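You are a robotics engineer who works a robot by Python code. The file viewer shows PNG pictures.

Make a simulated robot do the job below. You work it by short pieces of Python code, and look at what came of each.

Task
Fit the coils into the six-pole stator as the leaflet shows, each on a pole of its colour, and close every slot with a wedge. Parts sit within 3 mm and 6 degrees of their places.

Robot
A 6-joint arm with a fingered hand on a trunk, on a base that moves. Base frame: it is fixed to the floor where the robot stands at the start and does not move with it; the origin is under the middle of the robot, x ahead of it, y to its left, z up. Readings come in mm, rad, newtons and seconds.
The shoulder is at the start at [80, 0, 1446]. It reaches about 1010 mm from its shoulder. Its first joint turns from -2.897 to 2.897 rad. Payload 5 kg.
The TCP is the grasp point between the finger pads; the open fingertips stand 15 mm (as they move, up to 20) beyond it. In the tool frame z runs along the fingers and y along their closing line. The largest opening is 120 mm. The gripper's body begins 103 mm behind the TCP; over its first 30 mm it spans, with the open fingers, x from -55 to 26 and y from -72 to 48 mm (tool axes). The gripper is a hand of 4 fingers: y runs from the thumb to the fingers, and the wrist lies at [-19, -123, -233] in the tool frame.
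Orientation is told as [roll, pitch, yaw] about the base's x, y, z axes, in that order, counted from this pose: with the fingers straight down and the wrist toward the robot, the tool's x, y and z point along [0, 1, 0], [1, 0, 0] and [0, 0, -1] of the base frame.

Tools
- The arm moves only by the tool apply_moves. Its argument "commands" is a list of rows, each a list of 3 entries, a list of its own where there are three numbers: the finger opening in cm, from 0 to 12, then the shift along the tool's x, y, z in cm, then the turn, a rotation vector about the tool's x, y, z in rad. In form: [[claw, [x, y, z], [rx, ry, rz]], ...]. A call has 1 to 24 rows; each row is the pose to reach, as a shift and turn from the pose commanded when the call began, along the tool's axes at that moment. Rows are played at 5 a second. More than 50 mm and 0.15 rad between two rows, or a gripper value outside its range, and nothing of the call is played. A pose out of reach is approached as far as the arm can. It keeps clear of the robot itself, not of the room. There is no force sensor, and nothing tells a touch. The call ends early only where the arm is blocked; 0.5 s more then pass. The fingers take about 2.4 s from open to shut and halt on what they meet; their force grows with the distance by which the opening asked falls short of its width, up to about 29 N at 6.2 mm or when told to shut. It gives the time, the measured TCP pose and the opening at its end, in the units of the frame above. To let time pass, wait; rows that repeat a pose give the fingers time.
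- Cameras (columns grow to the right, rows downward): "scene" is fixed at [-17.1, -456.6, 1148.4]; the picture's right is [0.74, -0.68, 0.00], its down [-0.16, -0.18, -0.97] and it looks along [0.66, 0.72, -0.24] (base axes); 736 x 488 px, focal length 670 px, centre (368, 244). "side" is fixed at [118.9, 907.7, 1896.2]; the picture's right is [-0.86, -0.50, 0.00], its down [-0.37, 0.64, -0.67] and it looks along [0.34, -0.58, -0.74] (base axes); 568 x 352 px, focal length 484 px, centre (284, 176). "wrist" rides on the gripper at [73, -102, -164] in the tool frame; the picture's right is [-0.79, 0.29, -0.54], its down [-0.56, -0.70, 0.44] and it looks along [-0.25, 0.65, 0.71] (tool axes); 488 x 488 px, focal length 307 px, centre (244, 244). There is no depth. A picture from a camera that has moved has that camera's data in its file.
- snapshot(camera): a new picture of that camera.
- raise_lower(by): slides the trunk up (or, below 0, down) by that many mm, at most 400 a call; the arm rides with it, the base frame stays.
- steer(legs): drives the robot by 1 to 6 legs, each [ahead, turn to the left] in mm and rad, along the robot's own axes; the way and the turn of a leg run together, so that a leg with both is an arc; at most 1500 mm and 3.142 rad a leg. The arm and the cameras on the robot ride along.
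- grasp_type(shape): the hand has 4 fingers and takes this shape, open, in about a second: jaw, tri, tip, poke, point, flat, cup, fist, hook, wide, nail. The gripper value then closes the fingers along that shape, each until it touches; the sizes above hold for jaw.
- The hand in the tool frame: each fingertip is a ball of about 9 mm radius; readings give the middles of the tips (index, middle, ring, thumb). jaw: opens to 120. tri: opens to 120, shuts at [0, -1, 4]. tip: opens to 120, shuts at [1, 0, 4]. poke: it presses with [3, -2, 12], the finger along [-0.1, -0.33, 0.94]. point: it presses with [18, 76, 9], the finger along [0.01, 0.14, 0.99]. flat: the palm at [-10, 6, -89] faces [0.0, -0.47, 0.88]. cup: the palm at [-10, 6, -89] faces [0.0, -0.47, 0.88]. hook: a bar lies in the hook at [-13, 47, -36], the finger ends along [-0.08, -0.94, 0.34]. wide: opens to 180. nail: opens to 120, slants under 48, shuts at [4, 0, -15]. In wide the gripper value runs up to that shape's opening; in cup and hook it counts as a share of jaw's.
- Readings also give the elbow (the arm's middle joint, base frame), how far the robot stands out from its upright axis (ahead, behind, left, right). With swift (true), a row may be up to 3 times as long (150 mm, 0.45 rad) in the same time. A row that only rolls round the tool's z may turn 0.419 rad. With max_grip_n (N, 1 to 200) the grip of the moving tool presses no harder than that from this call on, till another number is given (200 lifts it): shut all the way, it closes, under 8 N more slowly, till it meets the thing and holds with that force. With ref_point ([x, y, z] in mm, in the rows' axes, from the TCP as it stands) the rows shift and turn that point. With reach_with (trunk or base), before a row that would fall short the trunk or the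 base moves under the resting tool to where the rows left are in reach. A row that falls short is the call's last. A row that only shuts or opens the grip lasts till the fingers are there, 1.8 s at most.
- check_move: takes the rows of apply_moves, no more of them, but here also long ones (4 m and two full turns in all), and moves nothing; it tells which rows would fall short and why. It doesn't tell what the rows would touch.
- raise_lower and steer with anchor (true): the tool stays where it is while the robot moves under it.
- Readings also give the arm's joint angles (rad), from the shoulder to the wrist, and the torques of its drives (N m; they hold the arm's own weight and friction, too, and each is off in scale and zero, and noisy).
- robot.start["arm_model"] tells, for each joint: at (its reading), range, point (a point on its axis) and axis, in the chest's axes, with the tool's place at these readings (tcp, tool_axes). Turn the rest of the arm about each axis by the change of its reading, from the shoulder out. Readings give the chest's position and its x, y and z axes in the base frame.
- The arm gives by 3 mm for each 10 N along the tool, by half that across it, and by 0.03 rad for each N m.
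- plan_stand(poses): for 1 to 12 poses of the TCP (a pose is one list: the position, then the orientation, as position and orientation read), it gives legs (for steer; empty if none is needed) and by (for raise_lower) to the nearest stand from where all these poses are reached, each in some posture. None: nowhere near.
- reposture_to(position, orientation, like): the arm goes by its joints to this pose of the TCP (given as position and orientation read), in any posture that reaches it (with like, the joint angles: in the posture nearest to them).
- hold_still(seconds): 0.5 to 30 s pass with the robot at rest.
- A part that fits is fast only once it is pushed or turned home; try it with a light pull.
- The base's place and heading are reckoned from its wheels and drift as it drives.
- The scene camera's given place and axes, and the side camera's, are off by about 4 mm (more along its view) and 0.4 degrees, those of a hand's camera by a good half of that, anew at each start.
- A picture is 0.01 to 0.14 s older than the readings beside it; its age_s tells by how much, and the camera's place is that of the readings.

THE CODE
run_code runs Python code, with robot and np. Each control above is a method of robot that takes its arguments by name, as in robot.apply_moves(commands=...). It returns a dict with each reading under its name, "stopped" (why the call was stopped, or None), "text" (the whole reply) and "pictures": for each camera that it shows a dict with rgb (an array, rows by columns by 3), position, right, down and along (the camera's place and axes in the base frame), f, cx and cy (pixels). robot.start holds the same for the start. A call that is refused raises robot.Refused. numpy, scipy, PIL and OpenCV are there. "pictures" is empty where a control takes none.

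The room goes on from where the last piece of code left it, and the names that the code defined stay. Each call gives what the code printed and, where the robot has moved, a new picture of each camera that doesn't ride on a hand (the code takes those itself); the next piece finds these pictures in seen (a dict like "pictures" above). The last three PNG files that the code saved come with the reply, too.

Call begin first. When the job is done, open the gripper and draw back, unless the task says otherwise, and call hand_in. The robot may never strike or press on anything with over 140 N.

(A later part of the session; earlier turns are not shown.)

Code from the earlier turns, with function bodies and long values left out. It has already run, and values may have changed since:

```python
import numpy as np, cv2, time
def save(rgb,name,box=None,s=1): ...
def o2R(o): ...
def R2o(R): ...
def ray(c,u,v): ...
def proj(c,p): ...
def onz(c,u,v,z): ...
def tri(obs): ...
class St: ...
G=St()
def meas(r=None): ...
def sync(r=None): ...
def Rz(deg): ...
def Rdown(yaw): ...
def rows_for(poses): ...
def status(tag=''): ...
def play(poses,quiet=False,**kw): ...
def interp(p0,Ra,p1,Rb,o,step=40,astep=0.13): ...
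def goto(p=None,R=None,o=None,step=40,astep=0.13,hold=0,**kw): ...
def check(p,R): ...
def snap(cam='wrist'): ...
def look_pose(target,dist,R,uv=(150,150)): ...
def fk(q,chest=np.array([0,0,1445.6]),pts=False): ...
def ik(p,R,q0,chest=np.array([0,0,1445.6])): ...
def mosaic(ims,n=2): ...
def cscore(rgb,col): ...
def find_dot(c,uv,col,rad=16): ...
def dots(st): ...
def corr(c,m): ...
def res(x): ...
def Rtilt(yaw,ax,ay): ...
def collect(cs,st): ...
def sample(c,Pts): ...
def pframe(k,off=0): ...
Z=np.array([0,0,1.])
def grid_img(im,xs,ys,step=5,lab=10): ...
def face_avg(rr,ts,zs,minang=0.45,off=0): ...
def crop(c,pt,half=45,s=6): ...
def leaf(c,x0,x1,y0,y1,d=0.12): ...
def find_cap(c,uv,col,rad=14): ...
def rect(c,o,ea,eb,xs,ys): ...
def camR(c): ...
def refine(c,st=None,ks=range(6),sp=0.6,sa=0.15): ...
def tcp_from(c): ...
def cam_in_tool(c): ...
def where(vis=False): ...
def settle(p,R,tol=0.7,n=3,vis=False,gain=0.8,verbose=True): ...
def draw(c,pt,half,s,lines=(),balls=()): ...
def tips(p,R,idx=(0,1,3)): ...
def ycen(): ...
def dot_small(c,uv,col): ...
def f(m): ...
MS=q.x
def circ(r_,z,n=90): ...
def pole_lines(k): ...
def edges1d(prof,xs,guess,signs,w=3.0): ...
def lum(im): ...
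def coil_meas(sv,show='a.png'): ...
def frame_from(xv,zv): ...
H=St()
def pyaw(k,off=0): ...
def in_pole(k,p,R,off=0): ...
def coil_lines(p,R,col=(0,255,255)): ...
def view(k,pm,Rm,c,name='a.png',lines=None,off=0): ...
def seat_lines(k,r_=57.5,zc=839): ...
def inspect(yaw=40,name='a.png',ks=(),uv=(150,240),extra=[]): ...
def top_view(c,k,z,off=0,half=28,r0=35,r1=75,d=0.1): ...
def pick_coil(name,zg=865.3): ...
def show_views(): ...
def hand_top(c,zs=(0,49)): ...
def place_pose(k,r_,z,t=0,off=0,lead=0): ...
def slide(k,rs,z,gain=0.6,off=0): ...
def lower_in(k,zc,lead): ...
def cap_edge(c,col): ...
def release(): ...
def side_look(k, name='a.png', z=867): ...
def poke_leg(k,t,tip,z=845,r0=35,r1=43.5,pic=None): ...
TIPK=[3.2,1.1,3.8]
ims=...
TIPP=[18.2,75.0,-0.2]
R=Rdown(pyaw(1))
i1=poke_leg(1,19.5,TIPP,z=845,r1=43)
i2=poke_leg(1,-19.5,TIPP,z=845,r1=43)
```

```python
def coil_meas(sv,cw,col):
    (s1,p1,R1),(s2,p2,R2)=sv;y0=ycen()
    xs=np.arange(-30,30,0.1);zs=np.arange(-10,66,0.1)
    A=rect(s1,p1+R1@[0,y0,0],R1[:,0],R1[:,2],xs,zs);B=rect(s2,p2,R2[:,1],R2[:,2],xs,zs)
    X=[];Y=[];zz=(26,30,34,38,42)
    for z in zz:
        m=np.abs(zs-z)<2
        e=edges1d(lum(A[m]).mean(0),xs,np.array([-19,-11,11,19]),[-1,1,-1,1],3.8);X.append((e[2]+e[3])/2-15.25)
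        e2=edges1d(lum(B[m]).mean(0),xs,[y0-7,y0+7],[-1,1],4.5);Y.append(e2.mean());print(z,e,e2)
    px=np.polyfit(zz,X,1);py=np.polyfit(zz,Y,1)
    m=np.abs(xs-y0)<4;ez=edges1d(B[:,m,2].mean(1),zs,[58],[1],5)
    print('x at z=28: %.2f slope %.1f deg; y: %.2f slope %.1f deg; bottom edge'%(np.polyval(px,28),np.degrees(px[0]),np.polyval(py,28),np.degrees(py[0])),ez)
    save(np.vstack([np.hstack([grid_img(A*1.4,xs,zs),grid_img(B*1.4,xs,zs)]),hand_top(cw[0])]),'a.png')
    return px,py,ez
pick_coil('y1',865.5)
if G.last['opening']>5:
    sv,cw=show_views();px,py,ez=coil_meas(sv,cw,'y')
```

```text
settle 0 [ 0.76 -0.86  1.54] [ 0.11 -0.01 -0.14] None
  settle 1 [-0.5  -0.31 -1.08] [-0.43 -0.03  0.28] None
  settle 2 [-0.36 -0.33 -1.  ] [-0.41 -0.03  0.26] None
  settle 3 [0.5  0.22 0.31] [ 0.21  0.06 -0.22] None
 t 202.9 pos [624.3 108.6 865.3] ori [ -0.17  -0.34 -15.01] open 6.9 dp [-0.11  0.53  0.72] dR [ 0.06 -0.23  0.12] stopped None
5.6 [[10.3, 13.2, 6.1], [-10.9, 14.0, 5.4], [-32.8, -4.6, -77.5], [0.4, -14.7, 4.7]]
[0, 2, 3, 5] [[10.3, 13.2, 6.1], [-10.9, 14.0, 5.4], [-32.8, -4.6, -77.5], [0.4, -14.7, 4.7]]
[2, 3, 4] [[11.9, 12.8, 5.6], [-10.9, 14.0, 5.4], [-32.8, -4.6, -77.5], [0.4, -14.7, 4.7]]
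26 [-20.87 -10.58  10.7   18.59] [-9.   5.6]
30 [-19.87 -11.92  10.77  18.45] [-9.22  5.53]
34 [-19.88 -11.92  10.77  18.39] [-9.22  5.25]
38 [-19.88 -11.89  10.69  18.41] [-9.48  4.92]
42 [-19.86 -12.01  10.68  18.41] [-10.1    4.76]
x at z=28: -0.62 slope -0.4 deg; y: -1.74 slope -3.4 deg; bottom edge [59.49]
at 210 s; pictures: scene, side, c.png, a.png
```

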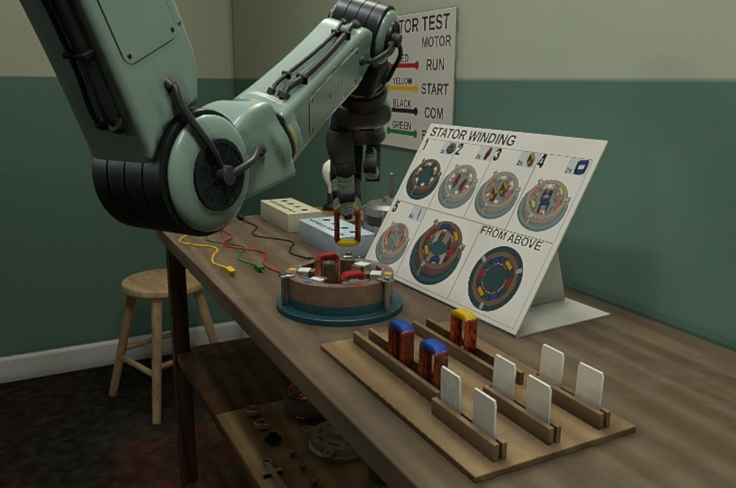

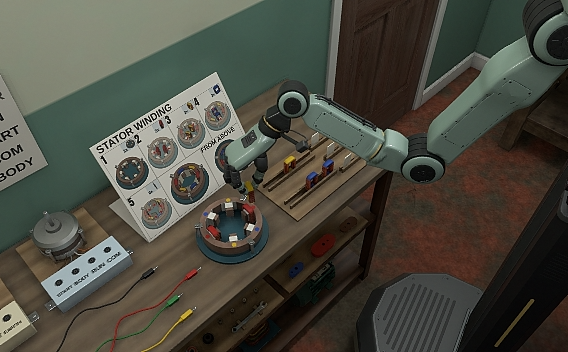

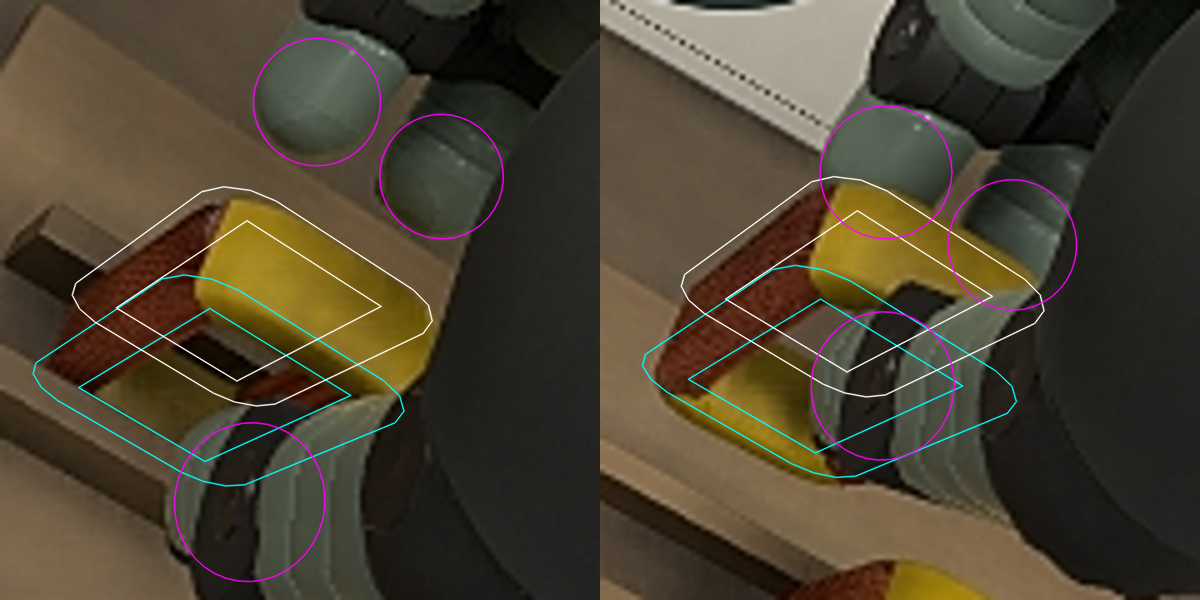

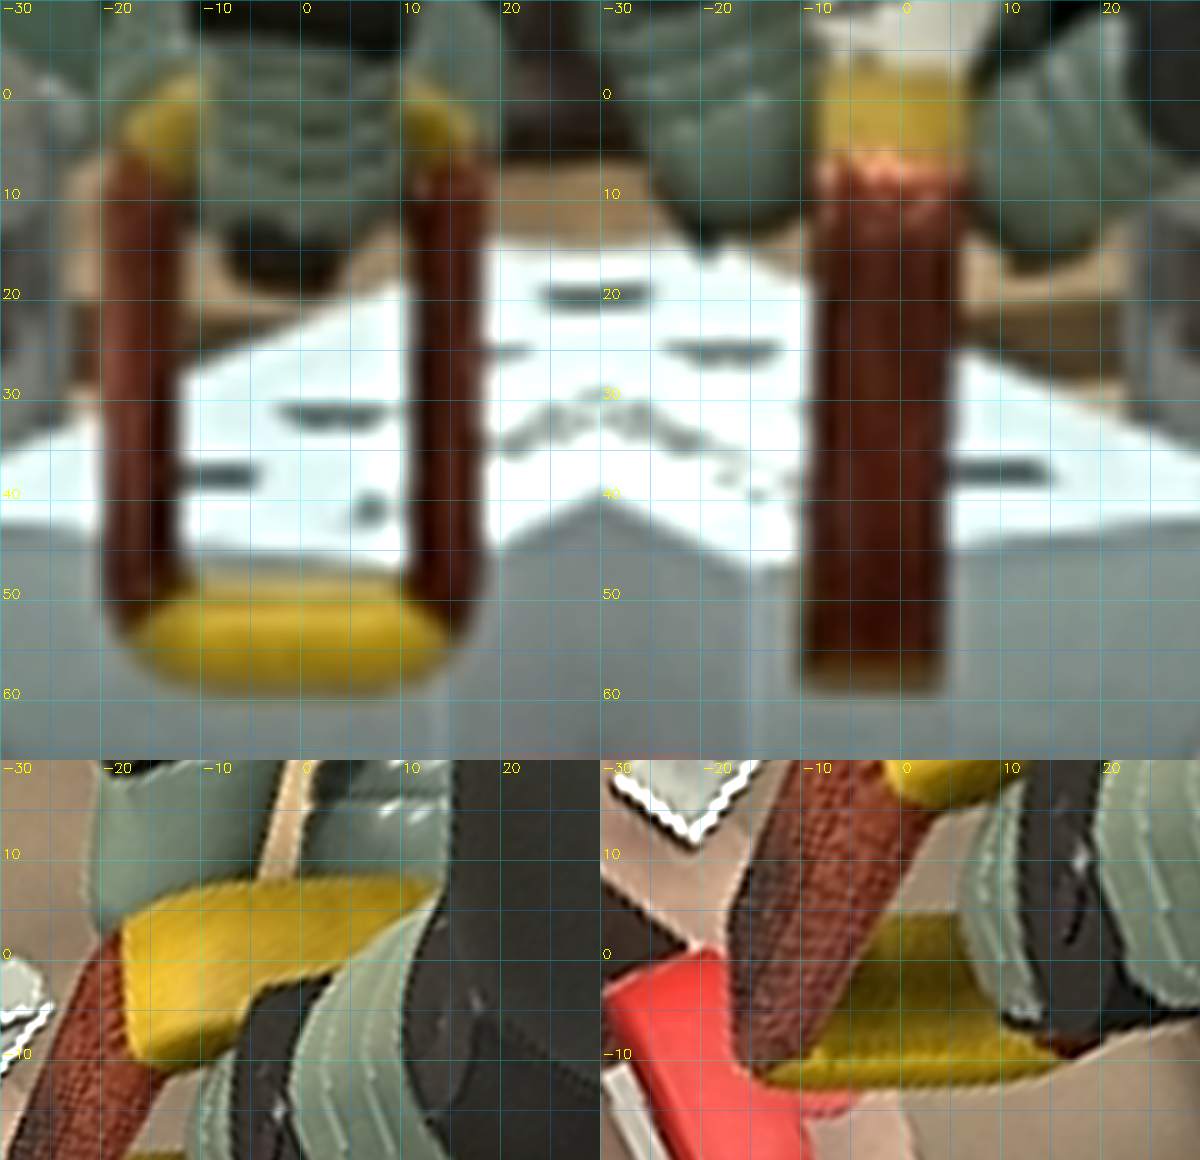

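```python
H.R=frame_from([1,-0.033,0],[-0.004,-0.046,1]);H.p=np.array([-0.65,-1.8,28.4])
K=5
pm,Rm,c=lower_in(K,844,1.0)
pm,Rm,c=slide(K,[30,37,44],844)
print(cap_edge(cw[0],'y'),cap_edge(c,'y'))
view(K,pm,Rm,c)
```

```text
[647.51 292.46 936.46] -49.729835493425526 [ 0.01 -0.01 -1.  ]
  settle 0 [-0.13 -0.78 -0.55] [0.05 0.23 0.09] [0, 1, 3]
  settle 0 [ 0.17 -0.8  -1.31] [ 0.06  0.14 -0.11] [0, 1, 3]
  settle 1 [-0.07  0.64  0.38] [-0.26 -0.19 -0.09] [0, 1, 3]
  settle 2 [-0.31 -1.   -0.18] [ 0.08  0.16 -0.12] [0, 1, 3]
  settle 3 [ 0.26  0.62 -0.33] [ 0.06  0.18 -0.11] [0, 1, 3]
30 at [ 30.18  -0.52 843.54] [ 0.04 -1.08  0.04] cmd [ 30.11  -0.44 842.92] [0, 1, 3] open 5.8 [ 12.8  13.9 -15.1] tq [-2.79 23.74 10.08 -1.67  0.26]
37 at [ 36.19  -0.46 843.83] [ 0.06 -1.13  0.  ] cmd [ 36.97  -0.12 843.19] [0, 1, 3] open 5.8 [ 12.8  13.9 -15.1] tq [-2.63 23.95  9.8  -1.68  0.27]
44 at [ 44.11   0.75 843.58] [ 0.03 -1.09 -0.02] cmd [ 44.39   0.15 843.3 ] [0] open 5.8 [ 12.8  13.9 -15.1] tq [-3.22 23.72 10.54 -1.81  0.36]
7.386721266457447 7.266458485848729
at 219 s; pictures: scene, side, a.png
```

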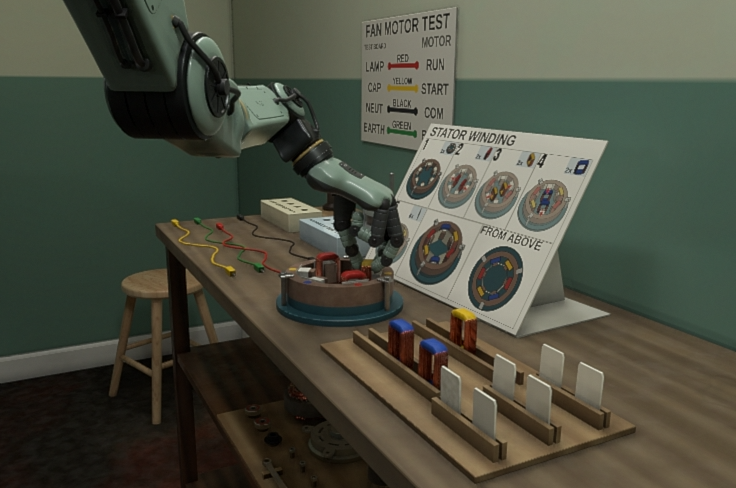

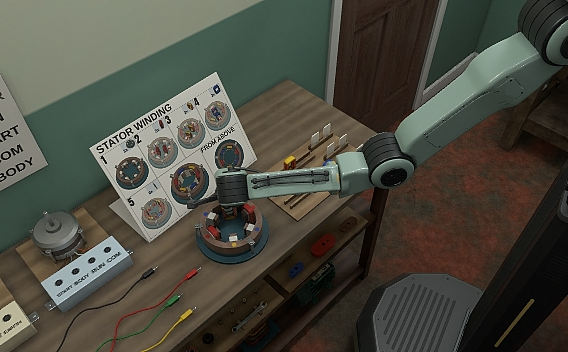

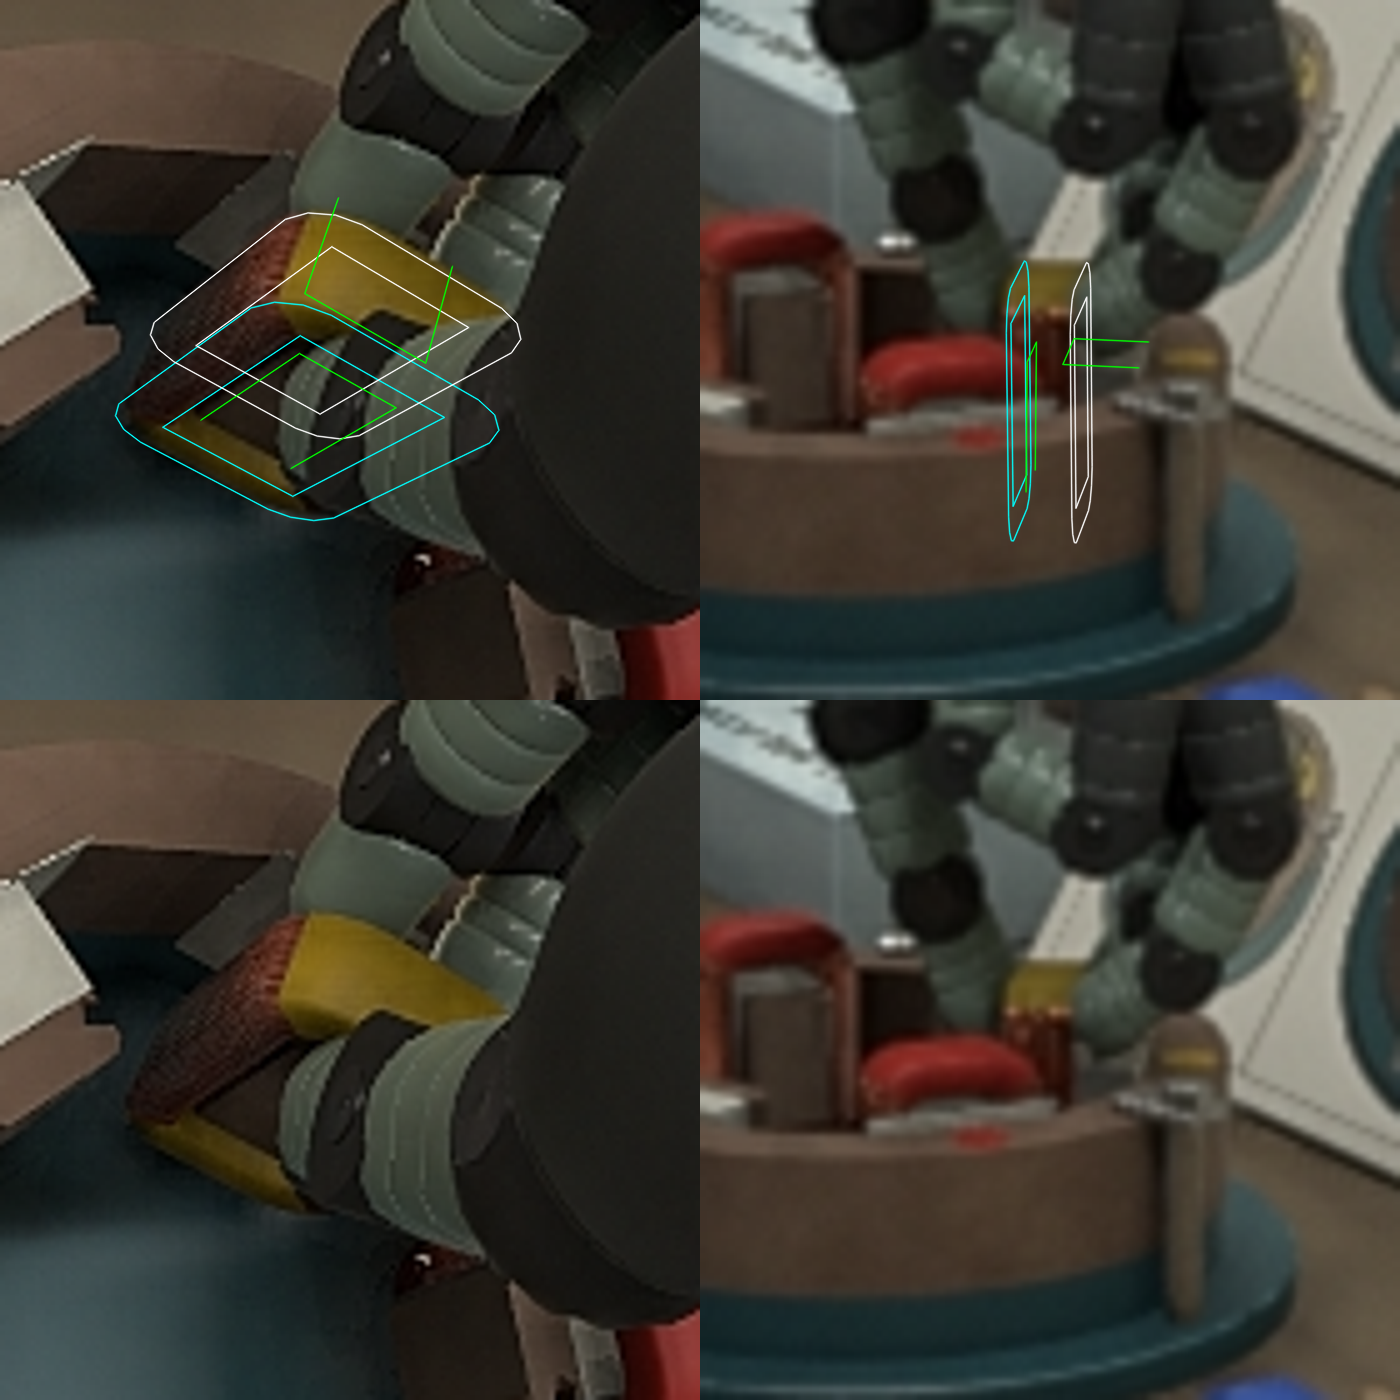

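```python
for r_ in (50,55,57.3):
    pm,Rm,c=slide(K,[r_],844);print('   edge',cap_edge(c,'y'))
view(K,pm,Rm,c,'c.png')
release()
c=side_look(5)
```

```text
50 at [ 49.73   0.51 844.14] [ 0.09 -1.13  0.25] cmd [ 50.14   0.   843.38] [0] open 5.8 [ 12.8  13.9 -15.1] tq [-2.42 23.41 10.44 -1.69  0.33]
   edge 6.853798799598242
55 at [ 54.21   0.56 844.79] [-0.04 -1.14  0.14] cmd [ 55.    -0.1  843.35] [0] open 5.8 [ 12.8  13.9 -15.1] tq [-2.45 24.33 10.98 -1.76  0.56]
   edge 7.22663453877369
57.3 at [ 56.88  -0.57 843.88] [ 0.18 -1.13  0.22] cmd [ 57.3   -0.21 843.19] [0] open 5.8 [ 12.8  13.9 -15.1] tq [-2.54 23.11 10.22 -1.67  0.34]
   edge 7.38941413058354
21.0 [ 20.3  21.  -22.1]
(np.float64(13.419658621968741), 65, (150, 240)) [  62.78 -128.63 1089.08]
at 229 s; pictures: scene, side, c.png, b.png, a.png
```

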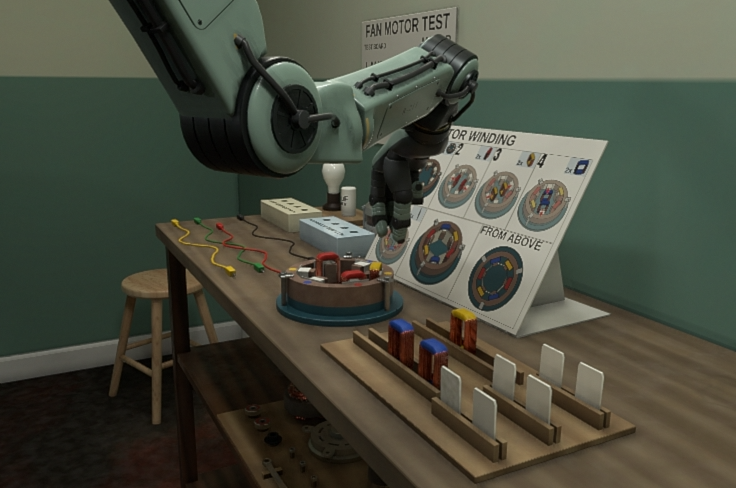

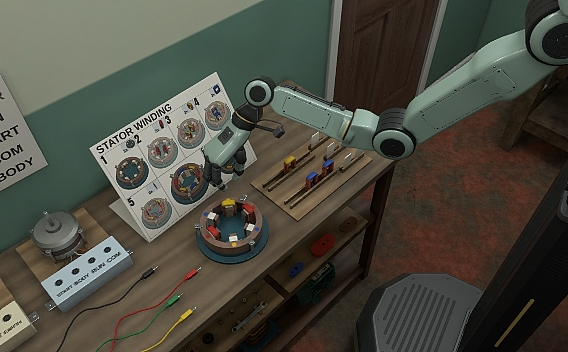

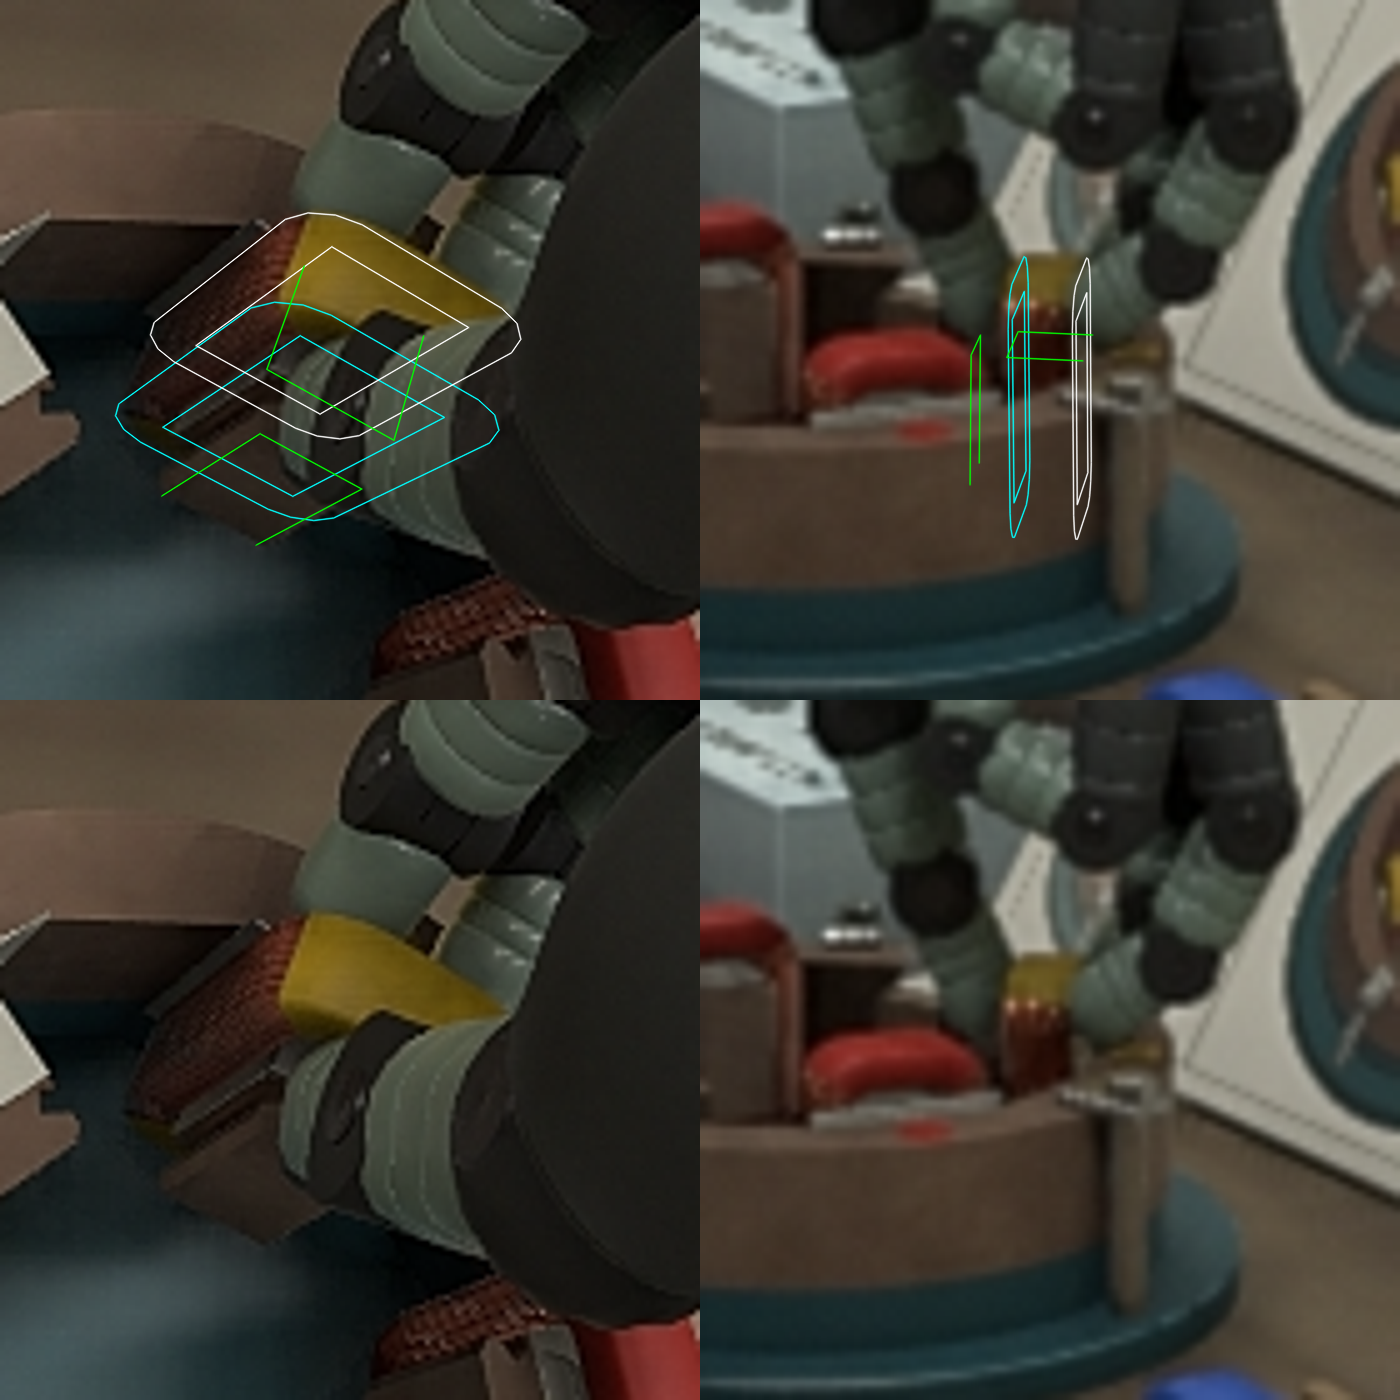

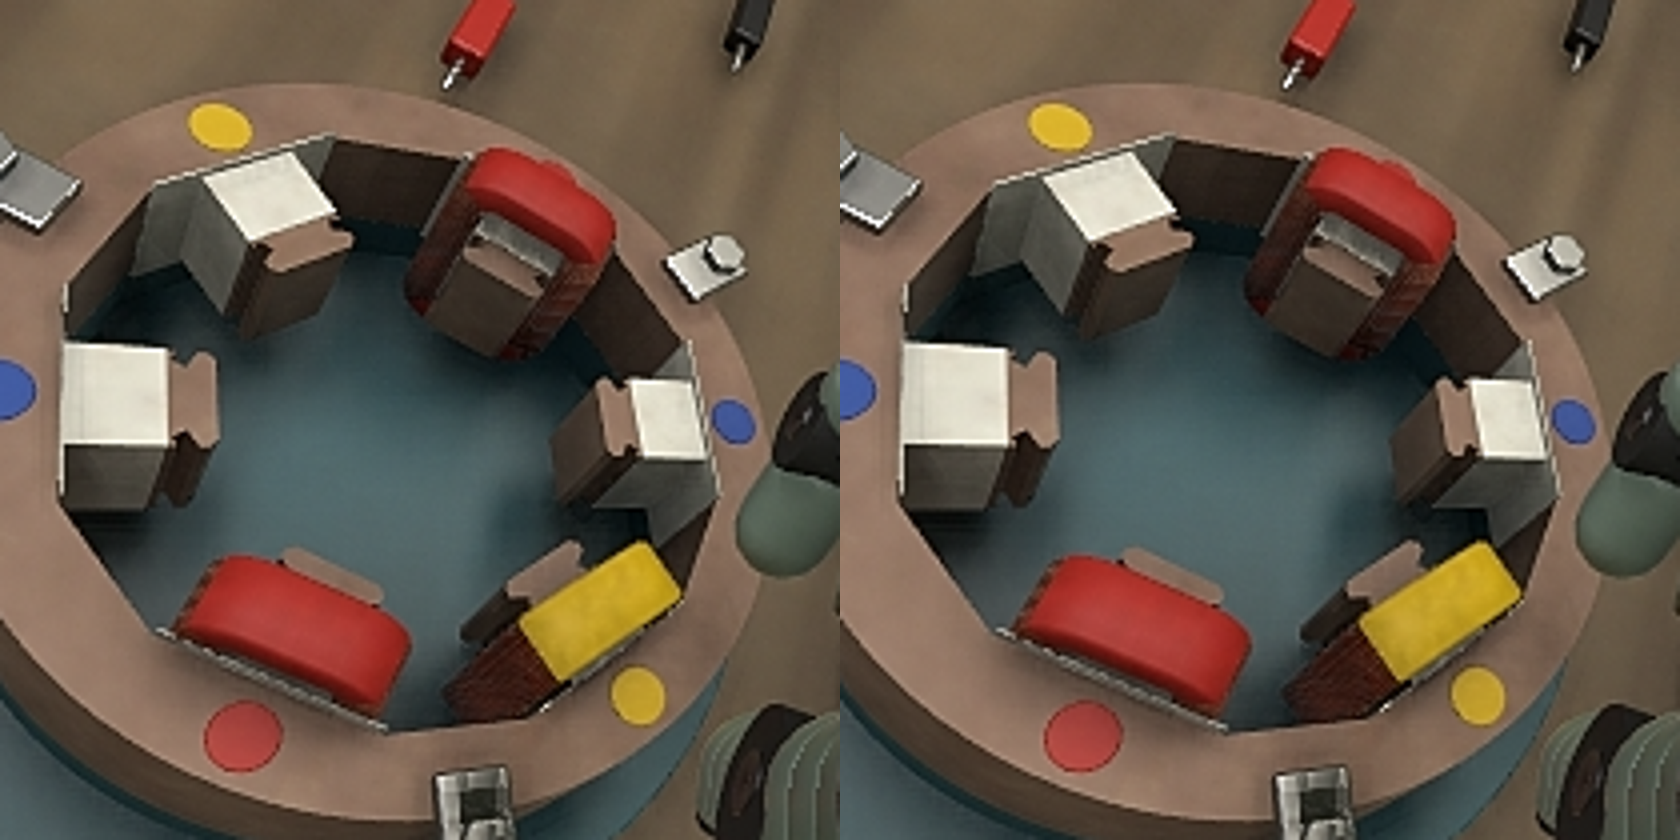

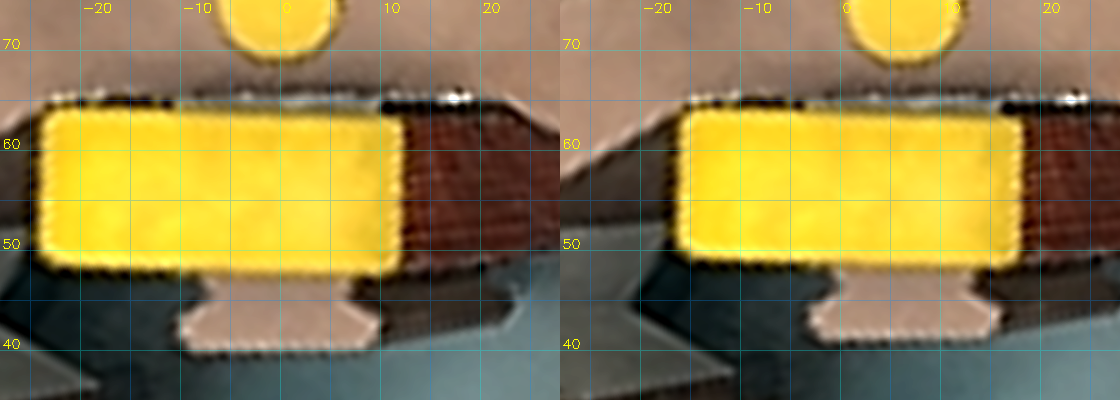

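```python
pick_coil('y2',865.5)
if G.last['opening']>3:
    sv,cw=show_views();px,py,ez=coil_meas(sv,cw,'y')
```

```text
settle 0 [ 1.23 -0.1  -0.39] [-0.06 -0.04 -0.17] None
  settle 1 [-0.41 -0.7   0.54] [-0.1  -0.1  -0.08] None
  settle 2 [ 0.16  1.32 -0.77] [-0.13 -0.13 -0.05] None
  settle 3 [-0.18 -0.59  0.76] [ 0.21  0.35 -0.06] None
 t 237.7 pos [606.4  41.9 864.4] ori [ -0.17  -0.4  -15.07] open 9.0 dp [-0.8   1.23 -0.37] dR [-0.01 -0.    0.37] stopped None
8.2 [[10.8, 14.0, 5.1], [-10.7, 14.0, 5.1], [-32.6, -5.2, -77.6], [-0.4, -15.3, 3.9]]
[0, 2, 3] [[10.8, 14.0, 5.1], [-10.7, 14.0, 5.1], [-32.6, -5.2, -77.6], [-0.4, -15.3, 3.9]]
[2, 3, 4] [[10.9, 13.0, 4.9], [-10.7, 14.0, 5.1], [-32.1, -5.2, -78.1], [-0.9, -14.9, 2.9]]
26 [-19.61 -12.34  10.38  17.24] [-8.63  5.55]
30 [-20.25 -12.6   10.41  17.28] [-9.3   5.51]
34 [-20.14 -12.54  10.4   17.22] [-9.38  5.41]
38 [-20.03 -12.4   10.47  17.53] [-9.52  4.91]
42 [-20.14 -12.34  10.51  17.56] [-9.54  4.4 ]
x at z=28: -1.44 slope 0.9 deg; y: -1.69 slope -3.5 deg; bottom edge [58.61]
at 245 s; pictures: scene, side, c.png, a.png
```

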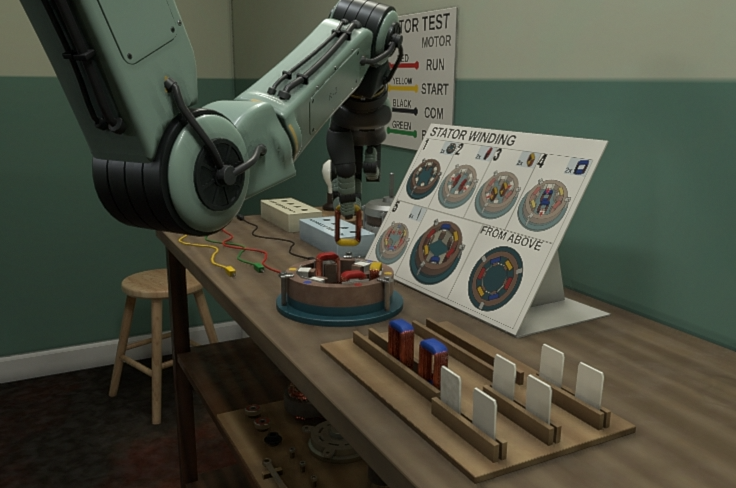

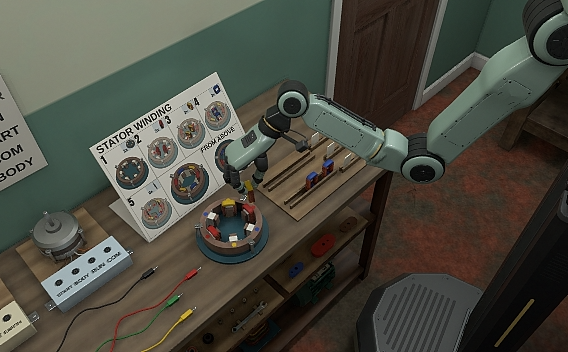

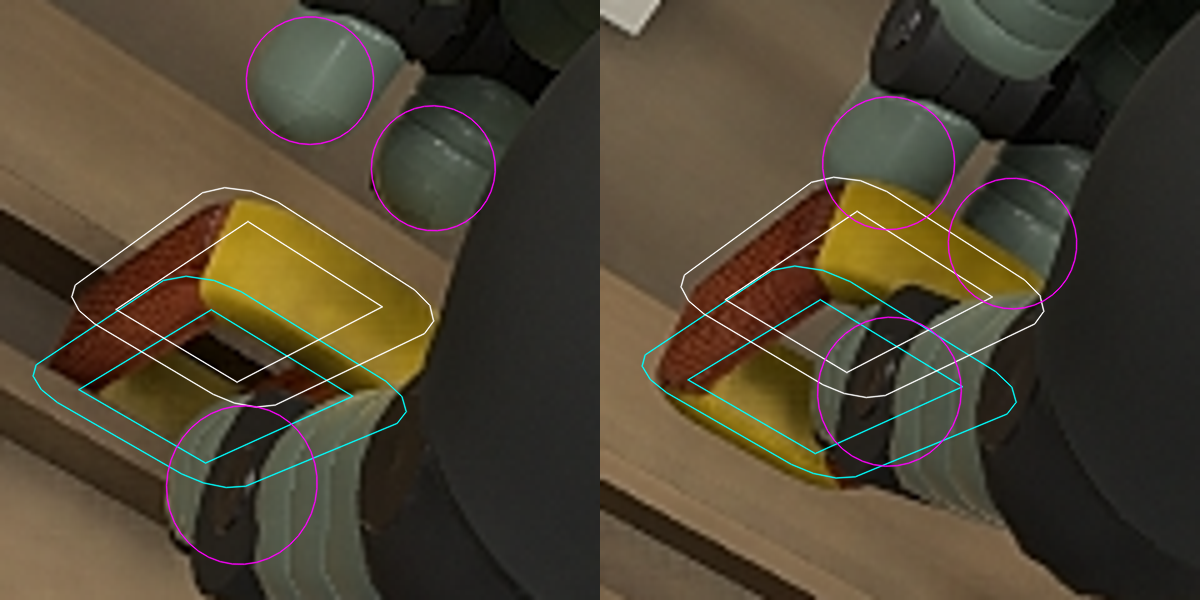

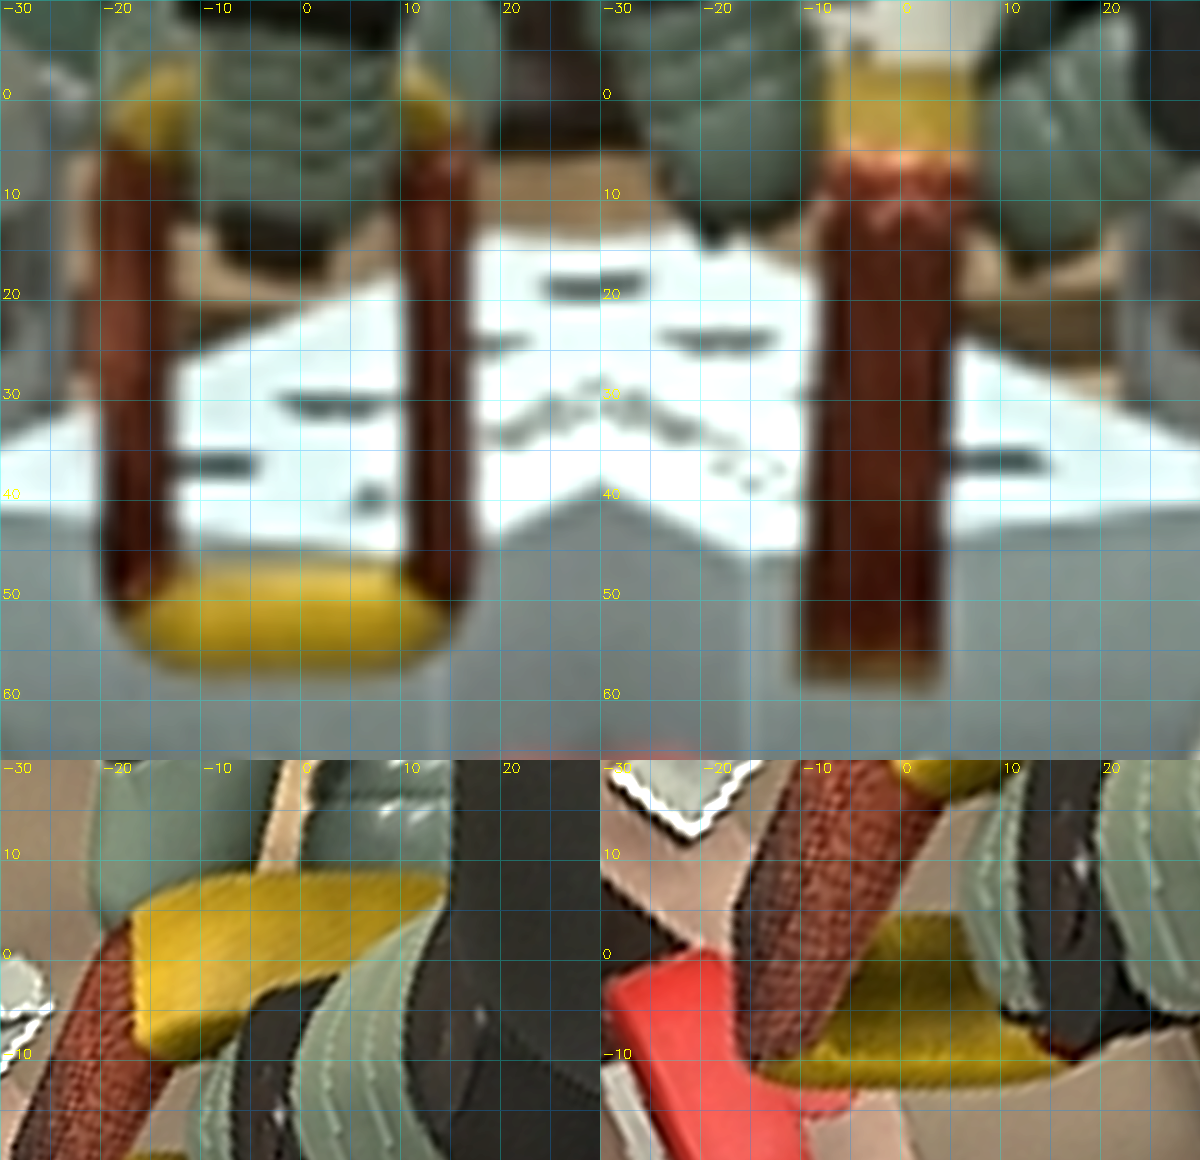

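```python
H.R=frame_from([1,-0.025,0],[0.012,-0.058,1]);H.p=np.array([-1.25,-1.7,27.4])
K=2
pm,Rm,c=lower_in(K,844.2,3.0)
pm,Rm,c=slide(K,[30,37,44],844.2)
print(cap_edge(cw[0],'y'),cap_edge(c,'y'))
view(K,pm,Rm,c)
```

```text
[615.72 331.62 935.39] -49.7298354934255 [-0.03  0.04 -1.  ]
  settle 0 [-0.2 -1.2 -0.2] [-0.03  0.09  0.17] [0, 1, 2, 3]
  settle 1 [ 0.   -0.63 -0.61] [-0.19  0.01 -0.04] [0, 1, 2, 3]
  settle 0 [-0.63  0.12 -0.03] [-0.1   0.02 -0.1 ] [0, 1, 2, 3]
  settle 1 [ 0.69 -0.03  0.14] [-0.28 -0.   -0.03] [0, 1, 2]
  settle 2 [-0.22  0.47 -0.35] [-0.16  0.02 -0.1 ] [0, 1, 2, 3]
30 at [ 30.95   0.55 844.49] [ 0.29 -3.06  0.12] cmd [ 29.9    0.71 843.93] [0, 1, 2] open 8.2 [ 13.   14.2 -16.1] tq [-2.68 23.5   9.71 -1.64  0.03]
37 at [ 37.32  -0.42 843.94] [ 0.39 -3.02  0.07] cmd [ 36.47   0.38 843.75] [0, 1, 2] open 8.2 [ 13.   14.2 -16.1] tq [-2.86 23.24  9.69 -1.61  0.17]
44 at [ 44.1   -0.   844.77] [ 0.4  -3.19  0.03] cmd [ 43.58   0.63 843.91] [0, 1, 2] open 8.3 [ 13.   14.2 -16.1] tq [-2.96 24.2   9.73 -1.56  0.18]
8.111250877311024 7.326496750585985
at 254 s; pictures: scene, side, a.png
```

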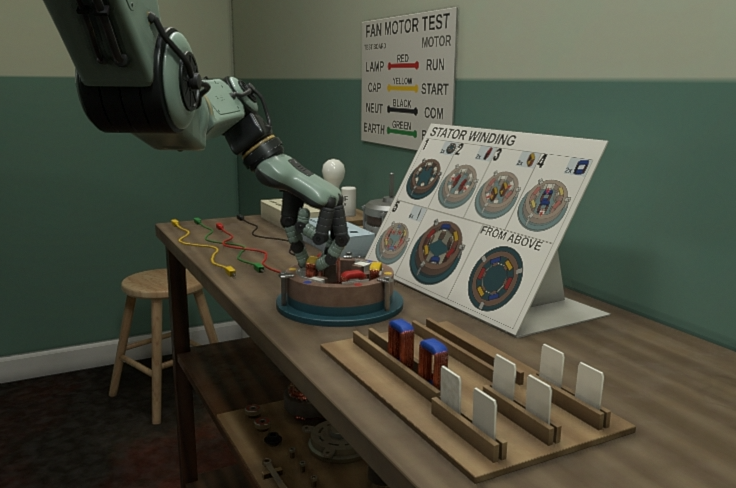

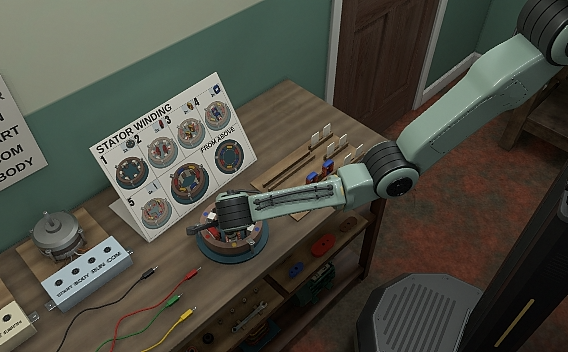

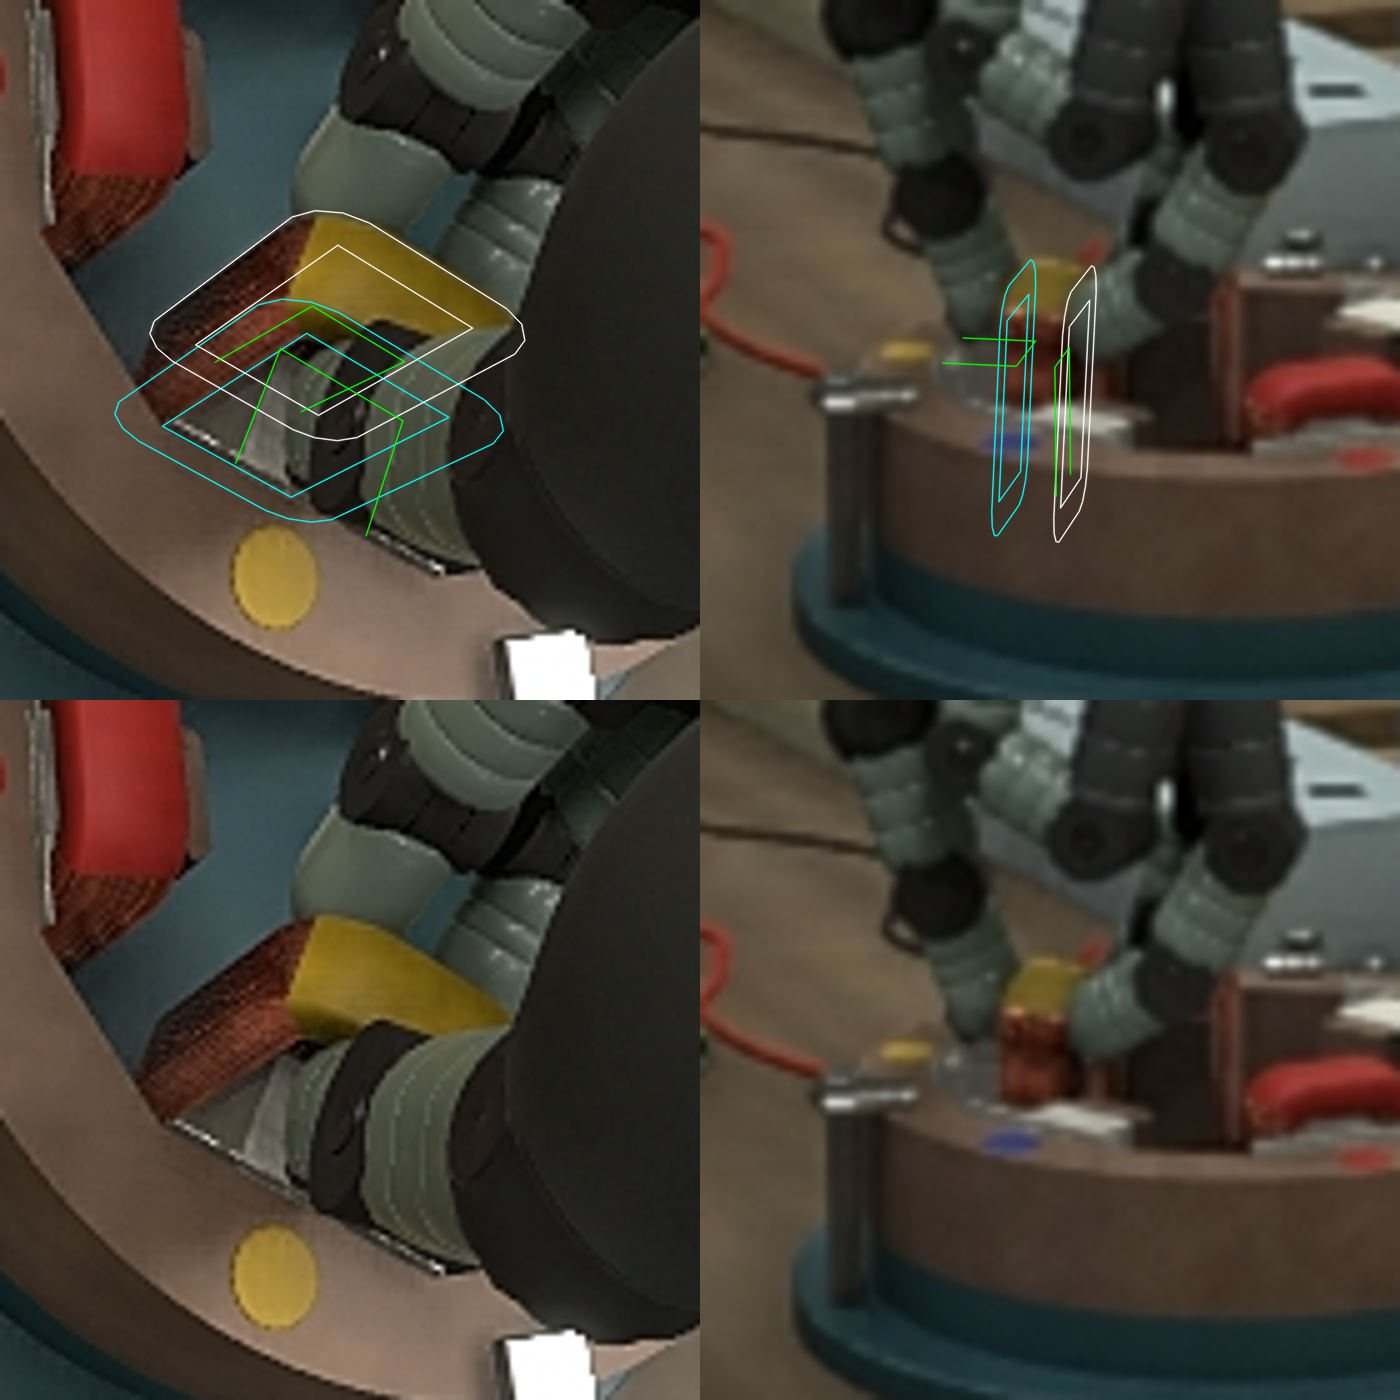

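```python
for r_ in (50,54,56.0):
    pm,Rm,c=slide(K,[r_],844.2);print('   edge',cap_edge(c,'y'))
release()
c=side_look(2)
```

```text
50 at [ 50.91   0.34 844.94] [ 0.53 -3.1   0.24] cmd [ 49.75   0.63 843.58] [0, 1, 2] open 8.3 [ 12.5  13.3 -16.3] tq [-2.74 24.23  9.55 -1.6   0.03]
   edge 6.9881254519427
54 at [ 53.86  -0.41 843.21] [ 0.31 -2.97  0.06] cmd [ 54.     0.42 843.12] [0, 1] open 7.5 [ 13.   13.3 -15.1] tq [-2.79 23.98  9.89 -1.45  0.34]
   edge 7.06828340603093
56.0 at [ 56.59  -0.33 844.65] [ 0.29 -3.06  0.06] cmd [ 56.     0.67 843.71] [0, 1] open 7.4 [ 13.   13.3 -15.1] tq [-2.99 23.54 10.27 -1.64  0.08]
   edge 7.053832642884844
20.9 [ 20.9  20.7 -21.5]
(np.float64(14.94775417870489), 15, (150, 240)) [  59.59  129.04 1089.91]
at 263 s; pictures: scene, side, b.png, a.png
```

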